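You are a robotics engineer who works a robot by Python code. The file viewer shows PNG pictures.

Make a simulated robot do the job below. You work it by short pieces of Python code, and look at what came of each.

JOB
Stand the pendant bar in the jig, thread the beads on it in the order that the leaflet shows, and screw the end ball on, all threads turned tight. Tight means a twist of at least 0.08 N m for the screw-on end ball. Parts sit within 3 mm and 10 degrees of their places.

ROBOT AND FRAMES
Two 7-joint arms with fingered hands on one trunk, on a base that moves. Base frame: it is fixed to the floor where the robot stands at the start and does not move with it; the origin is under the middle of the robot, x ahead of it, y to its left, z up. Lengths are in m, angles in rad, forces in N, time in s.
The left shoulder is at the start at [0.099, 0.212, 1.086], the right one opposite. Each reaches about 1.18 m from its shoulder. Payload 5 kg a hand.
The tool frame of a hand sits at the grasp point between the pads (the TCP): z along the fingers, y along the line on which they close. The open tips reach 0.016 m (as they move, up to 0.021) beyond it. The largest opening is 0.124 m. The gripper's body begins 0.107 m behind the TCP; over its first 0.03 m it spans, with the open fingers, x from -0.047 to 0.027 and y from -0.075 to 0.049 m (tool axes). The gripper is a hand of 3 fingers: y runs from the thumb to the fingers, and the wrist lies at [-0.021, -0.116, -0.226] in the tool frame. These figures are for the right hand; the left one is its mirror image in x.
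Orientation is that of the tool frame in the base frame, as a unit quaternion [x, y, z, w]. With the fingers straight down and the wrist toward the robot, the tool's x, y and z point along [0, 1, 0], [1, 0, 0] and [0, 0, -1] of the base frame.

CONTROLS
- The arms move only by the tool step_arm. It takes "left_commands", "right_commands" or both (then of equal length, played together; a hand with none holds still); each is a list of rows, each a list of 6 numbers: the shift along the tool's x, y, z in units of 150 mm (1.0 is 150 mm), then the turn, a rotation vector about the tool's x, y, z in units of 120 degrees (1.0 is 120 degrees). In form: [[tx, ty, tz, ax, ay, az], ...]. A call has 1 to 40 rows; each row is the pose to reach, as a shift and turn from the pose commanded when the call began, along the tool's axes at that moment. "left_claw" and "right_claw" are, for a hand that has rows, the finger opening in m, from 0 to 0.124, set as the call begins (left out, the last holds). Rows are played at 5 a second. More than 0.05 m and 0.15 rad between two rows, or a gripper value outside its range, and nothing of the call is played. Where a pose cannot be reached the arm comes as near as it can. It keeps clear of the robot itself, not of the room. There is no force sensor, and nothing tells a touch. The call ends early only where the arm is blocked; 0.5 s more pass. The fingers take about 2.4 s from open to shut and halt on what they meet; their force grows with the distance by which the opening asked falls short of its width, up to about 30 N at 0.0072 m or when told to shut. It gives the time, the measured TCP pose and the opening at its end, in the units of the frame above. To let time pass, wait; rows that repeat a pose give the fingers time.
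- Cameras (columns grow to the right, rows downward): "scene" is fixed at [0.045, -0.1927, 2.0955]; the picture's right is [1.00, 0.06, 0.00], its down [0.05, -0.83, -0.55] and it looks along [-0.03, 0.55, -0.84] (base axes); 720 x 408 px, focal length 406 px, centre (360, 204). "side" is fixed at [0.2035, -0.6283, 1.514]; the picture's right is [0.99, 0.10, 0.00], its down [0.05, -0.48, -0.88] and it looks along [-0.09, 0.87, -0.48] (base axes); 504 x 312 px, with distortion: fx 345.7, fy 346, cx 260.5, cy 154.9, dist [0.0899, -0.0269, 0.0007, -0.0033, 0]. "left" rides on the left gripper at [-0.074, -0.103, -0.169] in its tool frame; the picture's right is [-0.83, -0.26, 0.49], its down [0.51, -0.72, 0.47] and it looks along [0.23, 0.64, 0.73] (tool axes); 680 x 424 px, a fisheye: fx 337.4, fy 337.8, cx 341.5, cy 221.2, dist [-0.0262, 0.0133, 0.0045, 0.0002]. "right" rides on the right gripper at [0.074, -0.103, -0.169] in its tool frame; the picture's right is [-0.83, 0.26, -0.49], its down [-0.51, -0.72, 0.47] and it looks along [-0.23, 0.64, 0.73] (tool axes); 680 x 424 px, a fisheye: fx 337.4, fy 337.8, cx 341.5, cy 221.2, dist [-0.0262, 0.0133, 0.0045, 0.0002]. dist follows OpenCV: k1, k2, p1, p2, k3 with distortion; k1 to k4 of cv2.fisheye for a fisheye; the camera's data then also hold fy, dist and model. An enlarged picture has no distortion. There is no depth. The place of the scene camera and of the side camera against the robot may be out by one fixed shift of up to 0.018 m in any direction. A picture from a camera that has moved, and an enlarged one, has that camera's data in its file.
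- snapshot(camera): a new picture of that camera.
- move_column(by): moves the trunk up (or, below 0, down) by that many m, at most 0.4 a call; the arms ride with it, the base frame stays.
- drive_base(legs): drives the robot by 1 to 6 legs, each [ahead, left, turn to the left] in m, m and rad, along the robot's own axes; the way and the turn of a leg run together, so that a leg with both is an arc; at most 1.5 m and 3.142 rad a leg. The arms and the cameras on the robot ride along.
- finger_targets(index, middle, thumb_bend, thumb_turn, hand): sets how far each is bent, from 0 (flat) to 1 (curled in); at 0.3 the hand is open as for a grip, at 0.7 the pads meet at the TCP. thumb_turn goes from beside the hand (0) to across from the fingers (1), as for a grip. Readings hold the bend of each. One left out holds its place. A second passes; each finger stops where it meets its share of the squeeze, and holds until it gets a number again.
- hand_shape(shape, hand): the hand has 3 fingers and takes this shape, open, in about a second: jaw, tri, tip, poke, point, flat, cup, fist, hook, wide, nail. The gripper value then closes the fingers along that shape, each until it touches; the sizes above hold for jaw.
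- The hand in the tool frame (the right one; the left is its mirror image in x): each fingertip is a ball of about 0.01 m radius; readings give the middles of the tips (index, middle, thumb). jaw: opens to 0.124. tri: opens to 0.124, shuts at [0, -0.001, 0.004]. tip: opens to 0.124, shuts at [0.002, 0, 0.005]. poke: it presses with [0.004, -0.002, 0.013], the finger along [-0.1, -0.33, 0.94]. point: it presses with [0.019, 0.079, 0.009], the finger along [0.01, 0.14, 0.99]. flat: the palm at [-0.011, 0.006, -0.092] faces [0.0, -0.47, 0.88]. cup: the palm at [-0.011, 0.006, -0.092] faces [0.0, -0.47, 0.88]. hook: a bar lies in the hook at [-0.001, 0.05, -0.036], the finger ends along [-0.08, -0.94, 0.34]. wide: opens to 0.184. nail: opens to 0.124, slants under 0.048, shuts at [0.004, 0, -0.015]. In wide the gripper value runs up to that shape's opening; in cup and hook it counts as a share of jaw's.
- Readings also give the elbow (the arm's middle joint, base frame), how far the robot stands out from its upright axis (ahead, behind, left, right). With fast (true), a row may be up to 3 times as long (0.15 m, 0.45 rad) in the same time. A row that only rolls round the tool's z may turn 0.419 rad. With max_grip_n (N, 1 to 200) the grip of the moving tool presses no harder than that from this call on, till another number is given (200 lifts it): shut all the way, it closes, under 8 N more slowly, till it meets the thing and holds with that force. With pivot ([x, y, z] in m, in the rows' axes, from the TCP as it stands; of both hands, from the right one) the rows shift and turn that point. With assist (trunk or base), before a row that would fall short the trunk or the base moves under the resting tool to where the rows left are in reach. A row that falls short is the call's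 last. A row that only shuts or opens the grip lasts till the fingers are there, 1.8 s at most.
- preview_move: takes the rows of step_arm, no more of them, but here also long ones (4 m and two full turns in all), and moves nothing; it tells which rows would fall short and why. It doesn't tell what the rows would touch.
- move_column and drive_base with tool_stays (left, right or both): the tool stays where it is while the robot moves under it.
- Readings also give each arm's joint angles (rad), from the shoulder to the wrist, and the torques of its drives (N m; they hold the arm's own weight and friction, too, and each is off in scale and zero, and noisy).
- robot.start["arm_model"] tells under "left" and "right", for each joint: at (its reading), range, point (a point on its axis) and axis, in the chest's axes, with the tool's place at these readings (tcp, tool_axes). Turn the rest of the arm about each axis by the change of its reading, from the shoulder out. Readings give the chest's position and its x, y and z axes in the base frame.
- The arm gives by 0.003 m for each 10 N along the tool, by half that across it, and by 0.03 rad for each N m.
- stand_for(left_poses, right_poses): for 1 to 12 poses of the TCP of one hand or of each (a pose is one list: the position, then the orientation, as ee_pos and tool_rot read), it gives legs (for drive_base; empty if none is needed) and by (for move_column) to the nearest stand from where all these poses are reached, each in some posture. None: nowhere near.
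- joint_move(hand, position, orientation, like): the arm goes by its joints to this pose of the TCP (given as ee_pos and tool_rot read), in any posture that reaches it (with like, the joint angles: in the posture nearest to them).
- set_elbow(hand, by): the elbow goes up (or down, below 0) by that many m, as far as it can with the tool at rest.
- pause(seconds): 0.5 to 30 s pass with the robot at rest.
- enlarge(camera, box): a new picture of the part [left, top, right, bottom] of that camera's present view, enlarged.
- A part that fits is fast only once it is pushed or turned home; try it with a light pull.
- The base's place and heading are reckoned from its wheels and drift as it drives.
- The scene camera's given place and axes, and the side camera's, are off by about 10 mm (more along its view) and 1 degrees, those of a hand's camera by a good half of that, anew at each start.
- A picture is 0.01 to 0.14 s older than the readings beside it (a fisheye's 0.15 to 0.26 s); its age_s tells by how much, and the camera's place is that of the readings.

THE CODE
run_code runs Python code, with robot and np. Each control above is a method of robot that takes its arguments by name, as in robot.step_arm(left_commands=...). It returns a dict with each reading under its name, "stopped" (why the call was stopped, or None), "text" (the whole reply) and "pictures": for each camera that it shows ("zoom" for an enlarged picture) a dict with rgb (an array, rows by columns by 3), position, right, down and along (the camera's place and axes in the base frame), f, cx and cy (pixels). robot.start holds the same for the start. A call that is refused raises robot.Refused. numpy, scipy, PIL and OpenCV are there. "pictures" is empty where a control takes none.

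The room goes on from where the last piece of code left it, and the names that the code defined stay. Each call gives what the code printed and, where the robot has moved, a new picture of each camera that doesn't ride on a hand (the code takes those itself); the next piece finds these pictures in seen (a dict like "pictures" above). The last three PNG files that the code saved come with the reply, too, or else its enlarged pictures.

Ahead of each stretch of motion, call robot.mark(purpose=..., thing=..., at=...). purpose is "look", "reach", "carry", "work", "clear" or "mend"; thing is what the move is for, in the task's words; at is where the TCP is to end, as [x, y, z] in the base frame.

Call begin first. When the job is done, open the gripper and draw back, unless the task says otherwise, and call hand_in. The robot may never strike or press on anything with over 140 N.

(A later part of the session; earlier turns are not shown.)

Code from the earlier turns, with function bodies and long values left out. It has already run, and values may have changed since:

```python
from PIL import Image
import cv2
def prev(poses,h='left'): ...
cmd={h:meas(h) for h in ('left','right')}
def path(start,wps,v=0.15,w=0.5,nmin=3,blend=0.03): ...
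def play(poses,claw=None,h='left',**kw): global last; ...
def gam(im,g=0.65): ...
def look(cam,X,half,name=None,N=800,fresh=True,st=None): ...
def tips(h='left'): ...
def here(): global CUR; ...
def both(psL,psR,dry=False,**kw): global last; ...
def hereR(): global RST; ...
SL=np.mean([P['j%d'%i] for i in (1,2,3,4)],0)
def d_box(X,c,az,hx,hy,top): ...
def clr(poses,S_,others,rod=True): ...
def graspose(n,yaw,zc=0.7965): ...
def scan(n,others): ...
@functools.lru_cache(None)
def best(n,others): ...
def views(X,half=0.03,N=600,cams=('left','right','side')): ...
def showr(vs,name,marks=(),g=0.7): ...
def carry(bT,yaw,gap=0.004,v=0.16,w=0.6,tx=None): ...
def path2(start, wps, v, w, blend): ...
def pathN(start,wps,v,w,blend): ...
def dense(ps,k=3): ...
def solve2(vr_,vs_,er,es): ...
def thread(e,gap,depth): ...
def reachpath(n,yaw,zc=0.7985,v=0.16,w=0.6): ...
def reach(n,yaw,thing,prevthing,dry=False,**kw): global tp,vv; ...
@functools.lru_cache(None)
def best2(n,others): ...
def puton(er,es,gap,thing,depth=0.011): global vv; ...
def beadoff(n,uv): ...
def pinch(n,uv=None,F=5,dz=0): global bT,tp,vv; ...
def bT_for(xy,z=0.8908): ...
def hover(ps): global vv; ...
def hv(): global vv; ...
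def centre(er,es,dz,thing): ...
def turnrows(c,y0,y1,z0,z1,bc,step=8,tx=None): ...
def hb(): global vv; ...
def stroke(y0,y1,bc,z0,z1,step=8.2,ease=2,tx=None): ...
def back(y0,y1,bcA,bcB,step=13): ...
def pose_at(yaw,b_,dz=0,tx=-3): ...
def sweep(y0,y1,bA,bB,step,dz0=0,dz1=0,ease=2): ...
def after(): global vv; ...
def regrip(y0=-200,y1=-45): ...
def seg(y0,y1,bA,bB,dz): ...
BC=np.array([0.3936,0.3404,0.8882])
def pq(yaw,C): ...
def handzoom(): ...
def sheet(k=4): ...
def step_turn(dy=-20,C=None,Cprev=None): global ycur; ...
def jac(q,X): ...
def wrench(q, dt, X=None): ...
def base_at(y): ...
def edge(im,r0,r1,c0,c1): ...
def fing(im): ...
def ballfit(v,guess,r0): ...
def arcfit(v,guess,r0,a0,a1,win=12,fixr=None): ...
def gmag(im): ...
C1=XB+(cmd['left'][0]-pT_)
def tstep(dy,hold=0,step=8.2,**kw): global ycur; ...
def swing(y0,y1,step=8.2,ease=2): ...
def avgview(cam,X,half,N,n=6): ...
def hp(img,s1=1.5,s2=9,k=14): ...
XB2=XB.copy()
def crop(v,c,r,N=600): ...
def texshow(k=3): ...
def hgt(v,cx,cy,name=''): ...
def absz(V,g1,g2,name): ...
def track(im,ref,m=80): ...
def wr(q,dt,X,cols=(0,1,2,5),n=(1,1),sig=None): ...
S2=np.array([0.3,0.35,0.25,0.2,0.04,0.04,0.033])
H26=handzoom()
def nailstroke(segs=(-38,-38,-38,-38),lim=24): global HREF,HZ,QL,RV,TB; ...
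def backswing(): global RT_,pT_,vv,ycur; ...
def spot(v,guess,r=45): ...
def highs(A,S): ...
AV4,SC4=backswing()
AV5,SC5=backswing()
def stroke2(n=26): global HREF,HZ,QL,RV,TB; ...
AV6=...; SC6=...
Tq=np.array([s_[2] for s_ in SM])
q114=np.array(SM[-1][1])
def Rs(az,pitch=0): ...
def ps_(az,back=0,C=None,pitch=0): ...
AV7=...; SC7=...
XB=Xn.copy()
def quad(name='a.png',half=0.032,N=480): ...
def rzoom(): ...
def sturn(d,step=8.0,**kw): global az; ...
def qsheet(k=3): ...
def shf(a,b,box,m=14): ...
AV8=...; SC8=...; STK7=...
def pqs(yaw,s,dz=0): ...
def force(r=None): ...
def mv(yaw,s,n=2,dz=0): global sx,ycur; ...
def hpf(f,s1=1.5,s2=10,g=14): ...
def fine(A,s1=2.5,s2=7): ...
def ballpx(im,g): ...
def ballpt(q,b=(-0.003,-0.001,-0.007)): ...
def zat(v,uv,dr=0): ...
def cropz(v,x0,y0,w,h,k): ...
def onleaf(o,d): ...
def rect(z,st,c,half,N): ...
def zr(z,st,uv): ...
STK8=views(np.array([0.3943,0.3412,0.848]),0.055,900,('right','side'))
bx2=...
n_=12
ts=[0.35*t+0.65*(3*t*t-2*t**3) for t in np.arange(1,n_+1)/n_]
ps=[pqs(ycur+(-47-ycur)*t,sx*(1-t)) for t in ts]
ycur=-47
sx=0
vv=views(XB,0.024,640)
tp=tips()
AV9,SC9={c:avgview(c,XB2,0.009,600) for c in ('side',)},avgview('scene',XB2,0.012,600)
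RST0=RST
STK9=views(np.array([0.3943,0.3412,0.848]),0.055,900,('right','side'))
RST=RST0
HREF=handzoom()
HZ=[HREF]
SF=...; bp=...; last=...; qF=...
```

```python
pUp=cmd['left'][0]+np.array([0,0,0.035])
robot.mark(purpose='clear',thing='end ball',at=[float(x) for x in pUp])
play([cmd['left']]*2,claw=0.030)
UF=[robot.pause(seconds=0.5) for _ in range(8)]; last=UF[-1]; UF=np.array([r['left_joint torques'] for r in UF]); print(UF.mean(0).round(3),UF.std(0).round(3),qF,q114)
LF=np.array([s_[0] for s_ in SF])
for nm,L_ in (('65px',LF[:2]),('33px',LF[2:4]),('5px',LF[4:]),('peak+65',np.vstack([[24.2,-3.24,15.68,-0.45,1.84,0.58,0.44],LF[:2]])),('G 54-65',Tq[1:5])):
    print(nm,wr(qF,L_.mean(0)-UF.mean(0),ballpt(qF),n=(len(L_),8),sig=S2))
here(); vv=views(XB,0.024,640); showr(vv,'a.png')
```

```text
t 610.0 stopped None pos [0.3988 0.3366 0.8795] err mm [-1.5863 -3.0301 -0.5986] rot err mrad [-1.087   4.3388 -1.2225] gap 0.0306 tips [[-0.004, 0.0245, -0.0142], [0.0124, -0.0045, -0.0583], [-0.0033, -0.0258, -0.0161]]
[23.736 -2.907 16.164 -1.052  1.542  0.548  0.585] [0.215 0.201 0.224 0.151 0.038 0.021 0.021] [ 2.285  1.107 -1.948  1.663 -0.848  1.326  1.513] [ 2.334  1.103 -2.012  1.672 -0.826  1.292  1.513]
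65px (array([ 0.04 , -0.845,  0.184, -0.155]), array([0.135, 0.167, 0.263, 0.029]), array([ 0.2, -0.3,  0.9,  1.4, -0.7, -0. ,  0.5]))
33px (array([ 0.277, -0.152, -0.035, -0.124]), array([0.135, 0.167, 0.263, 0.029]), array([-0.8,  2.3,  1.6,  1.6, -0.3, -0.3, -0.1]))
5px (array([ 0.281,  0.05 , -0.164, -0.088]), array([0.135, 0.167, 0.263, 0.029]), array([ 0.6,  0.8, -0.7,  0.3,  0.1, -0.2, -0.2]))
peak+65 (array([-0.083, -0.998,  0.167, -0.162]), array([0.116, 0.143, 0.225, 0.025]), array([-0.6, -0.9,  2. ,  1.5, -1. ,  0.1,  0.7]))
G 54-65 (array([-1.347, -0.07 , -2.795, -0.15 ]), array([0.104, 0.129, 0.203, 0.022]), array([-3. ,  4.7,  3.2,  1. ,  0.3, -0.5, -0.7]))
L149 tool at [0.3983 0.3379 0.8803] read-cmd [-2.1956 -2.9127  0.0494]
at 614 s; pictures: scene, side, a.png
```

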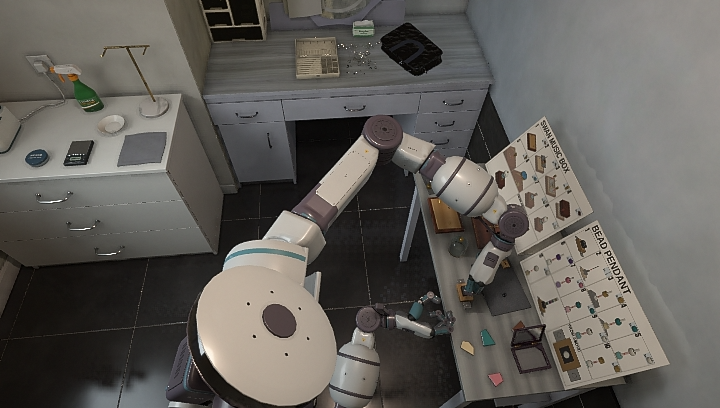

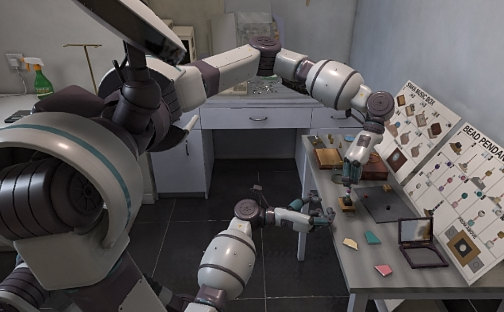

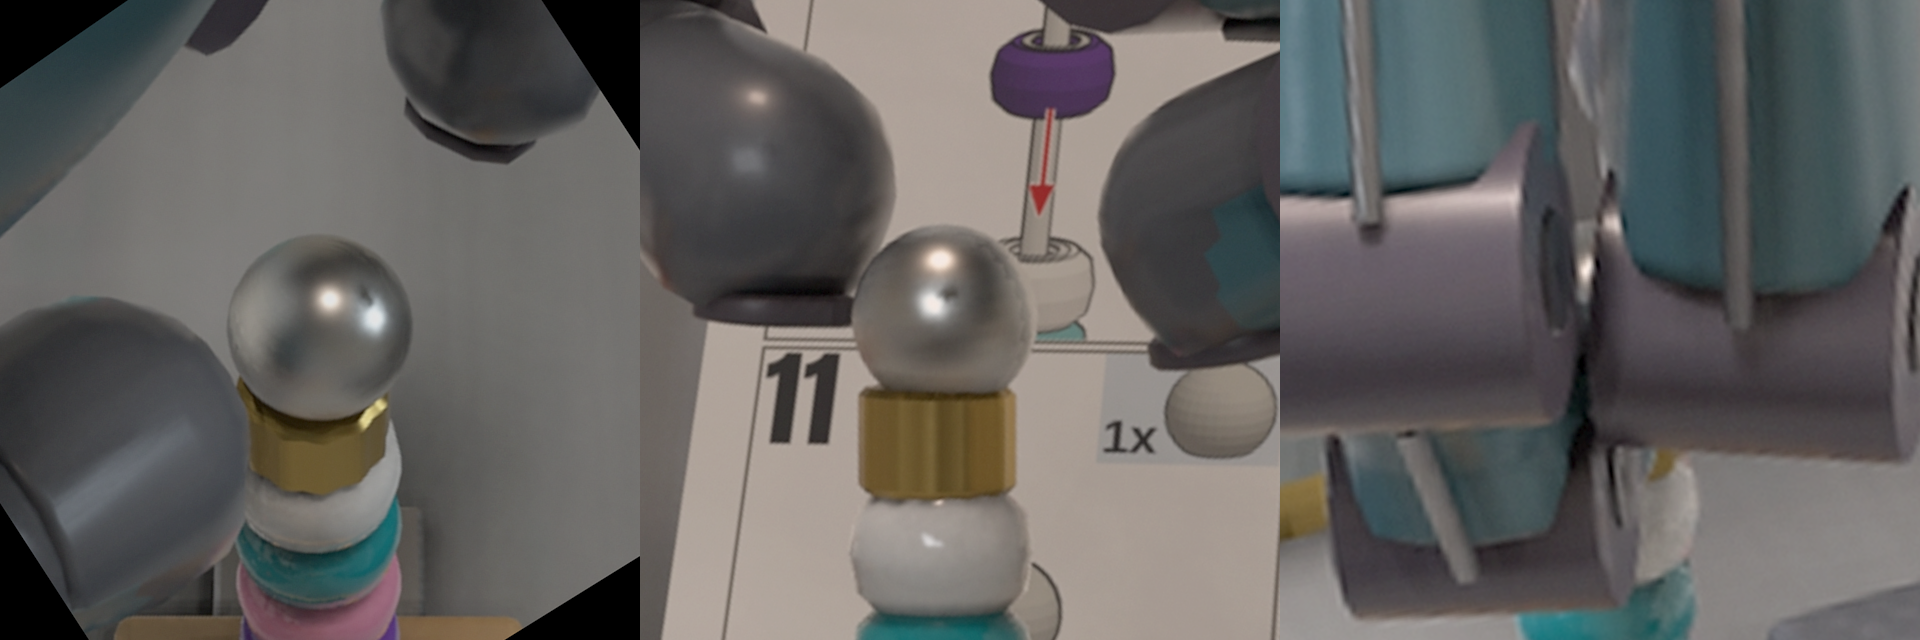

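```python
pL0,RL0=cmd['left']; pR0,RR0=cmd['right']
pL2=pL0+np.array([-0.05,0.04,0.15]); pR2=pR0-RR0[:,2]*0.06+np.array([0,0,0.05])
psL=path(cmd['left'],[(pL0+[0,0,0.06],RL0),(pL2,RL0)],v=0.11,blend=0.025)
psR=path(cmd['right'],[(pR2,RR0)],v=0.06,nmin=len(psL))
n_=max(len(psL),len(psR)); psL+=[psL[-1]]*(n_-len(psL)); psR+=[psR[-1]]*(n_-len(psR))
robot.mark(purpose='clear',thing='end ball',at=[float(x) for x in pL2])
if both(psL,psR,left_claw=0.06,right_claw=0.06):
    last=robot.pause(seconds=1.0); here(); hereR()
    Cc_=np.array([0.3943,0.3412,0.846])
    V=views(Cc_,0.06,900)+[look('scene',Cc_,0.06,N=900)]
    Image.fromarray(np.hstack([gam(v['rgb'],0.7)[:,210:690] for v in V])).save('a.png')
    AV10,SC10={'side':avgview('side',XB2,0.009,600)},avgview('scene',XB2,0.012,600); print(highs(AV7,SC7),highs(AV10,SC10))
    s0=robot.start['pictures']['scene']['rgb']; s1=robot.snapshot(camera='scene')['pictures']['scene']['rgb']
    Image.fromarray(np.hstack([cv2.resize(gam(s[140:408,400:690],0.8),None,fx=3.3,fy=3.3,interpolation=cv2.INTER_CUBIC) for s in (s0,s1)])).save('b.png')
```

```text
left t 616.8 None [0.3491 0.3777 1.029 ] [-1.2863 -1.9301 -1.0986] 0.06 [[-0.0007, 0.0404, -0.0045], [0.0129, -0.0039, -0.0571], [-0.0001, -0.0405, -0.0055]]
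right t 616.8 None [0.2747 0.2437 0.8763] [ 0.2737 -0.0583 -0.5006] 0.0598 [[0.0005, 0.0406, -0.005], [-0.0123, -0.0052, -0.0561], [0.0014, -0.0414, -0.0053]]
L150 tool at [0.3481 0.3783 1.03  ] read-cmd [-2.4805 -2.1825 -0.5406]
R151 tool at [0.2745 0.2438 0.8765] read-cmd [ 0.1052  0.1151 -0.4457]
side grain diff 0.8192953703703704
scene grain diff 0.7658787037037037
[392.0843 339.9103 890.262 ] [392.0558 340.4935 890.177 ]
at 618 s; pictures: scene, side, a.png, b.png
```

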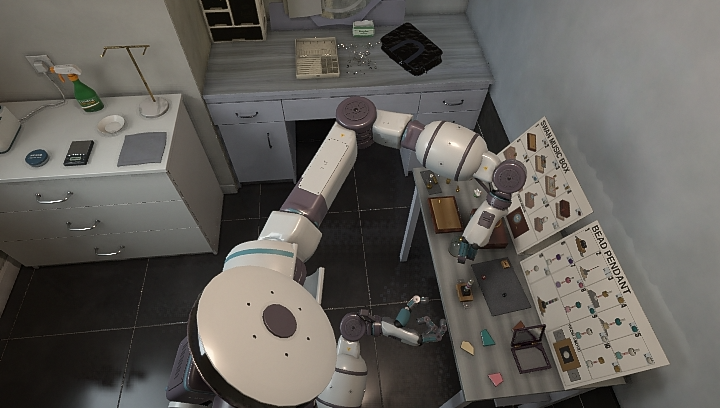

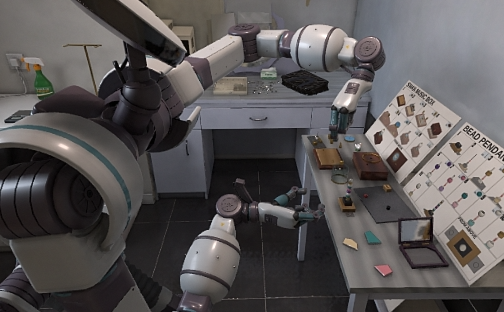

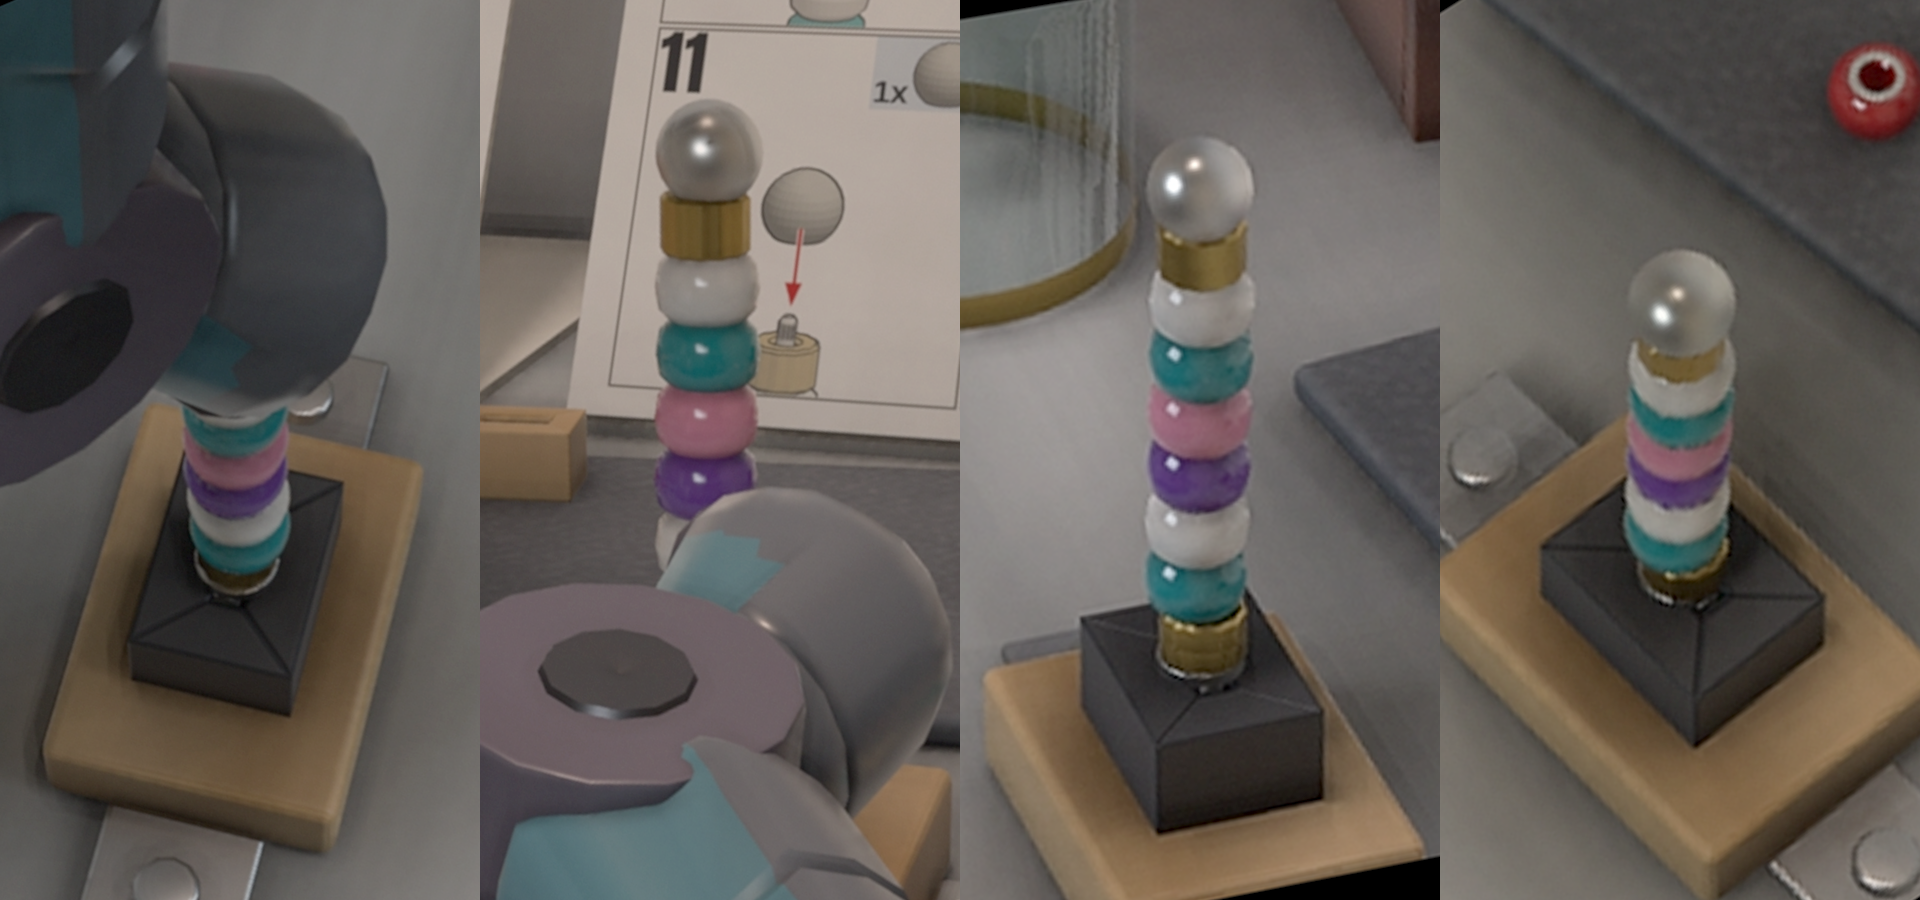

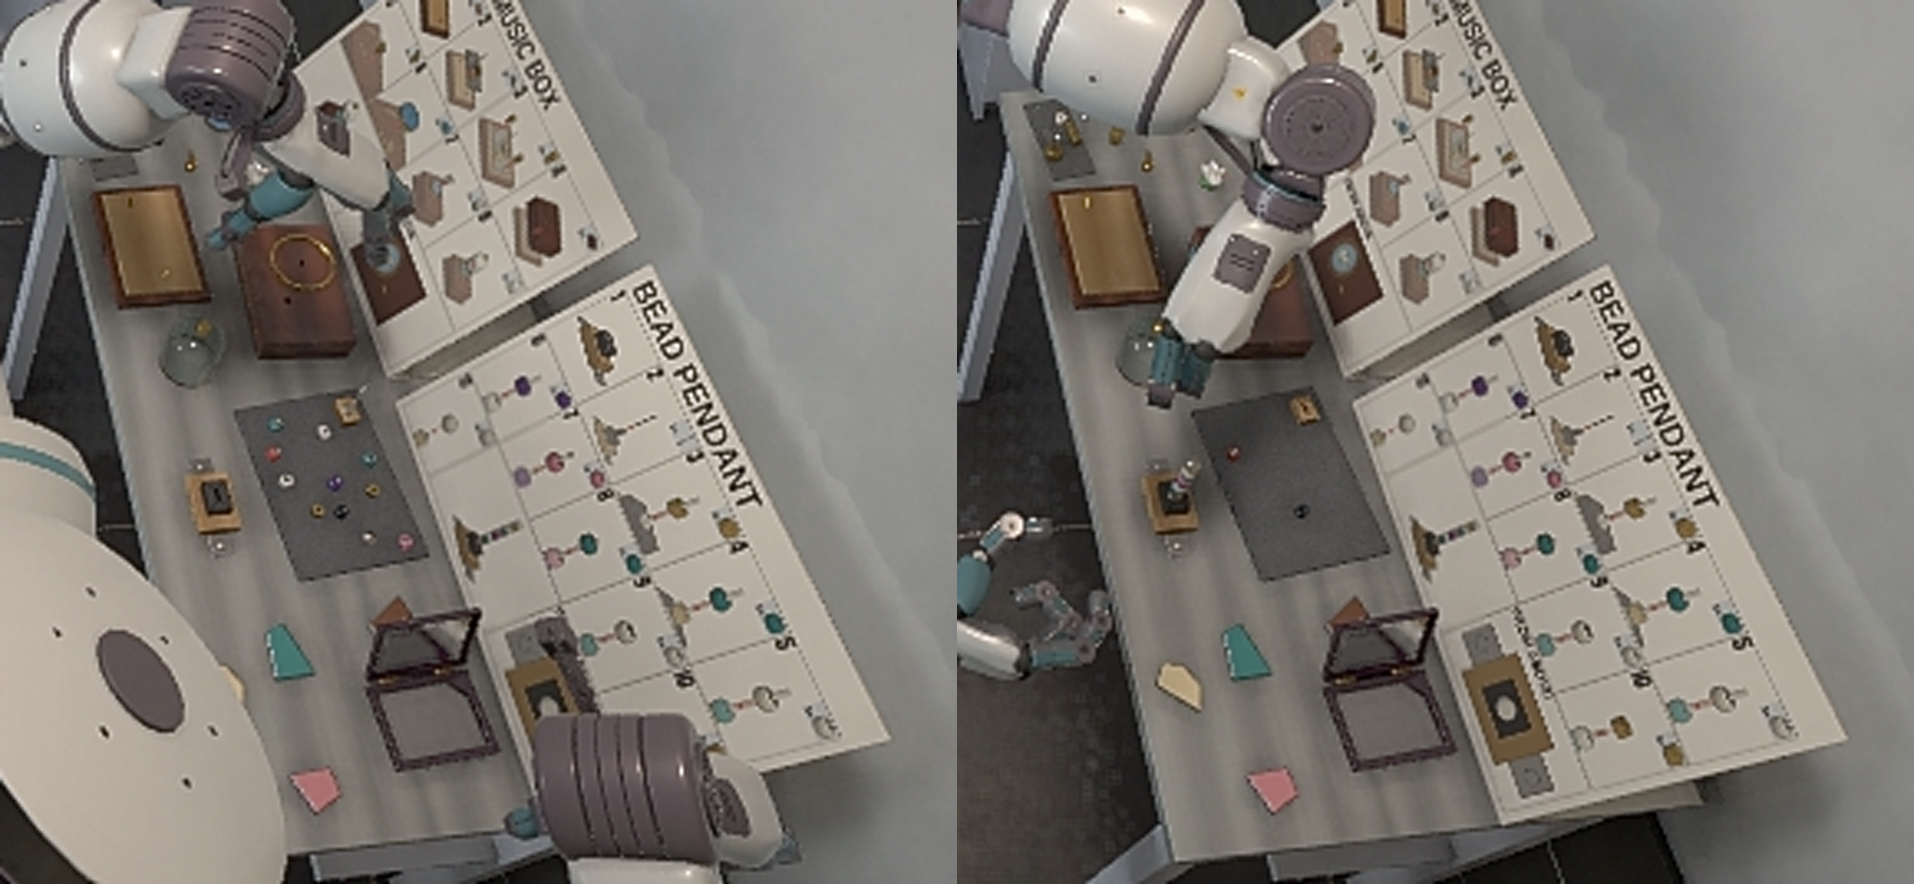

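Request:
hand_in()

```text
Handed in.
```

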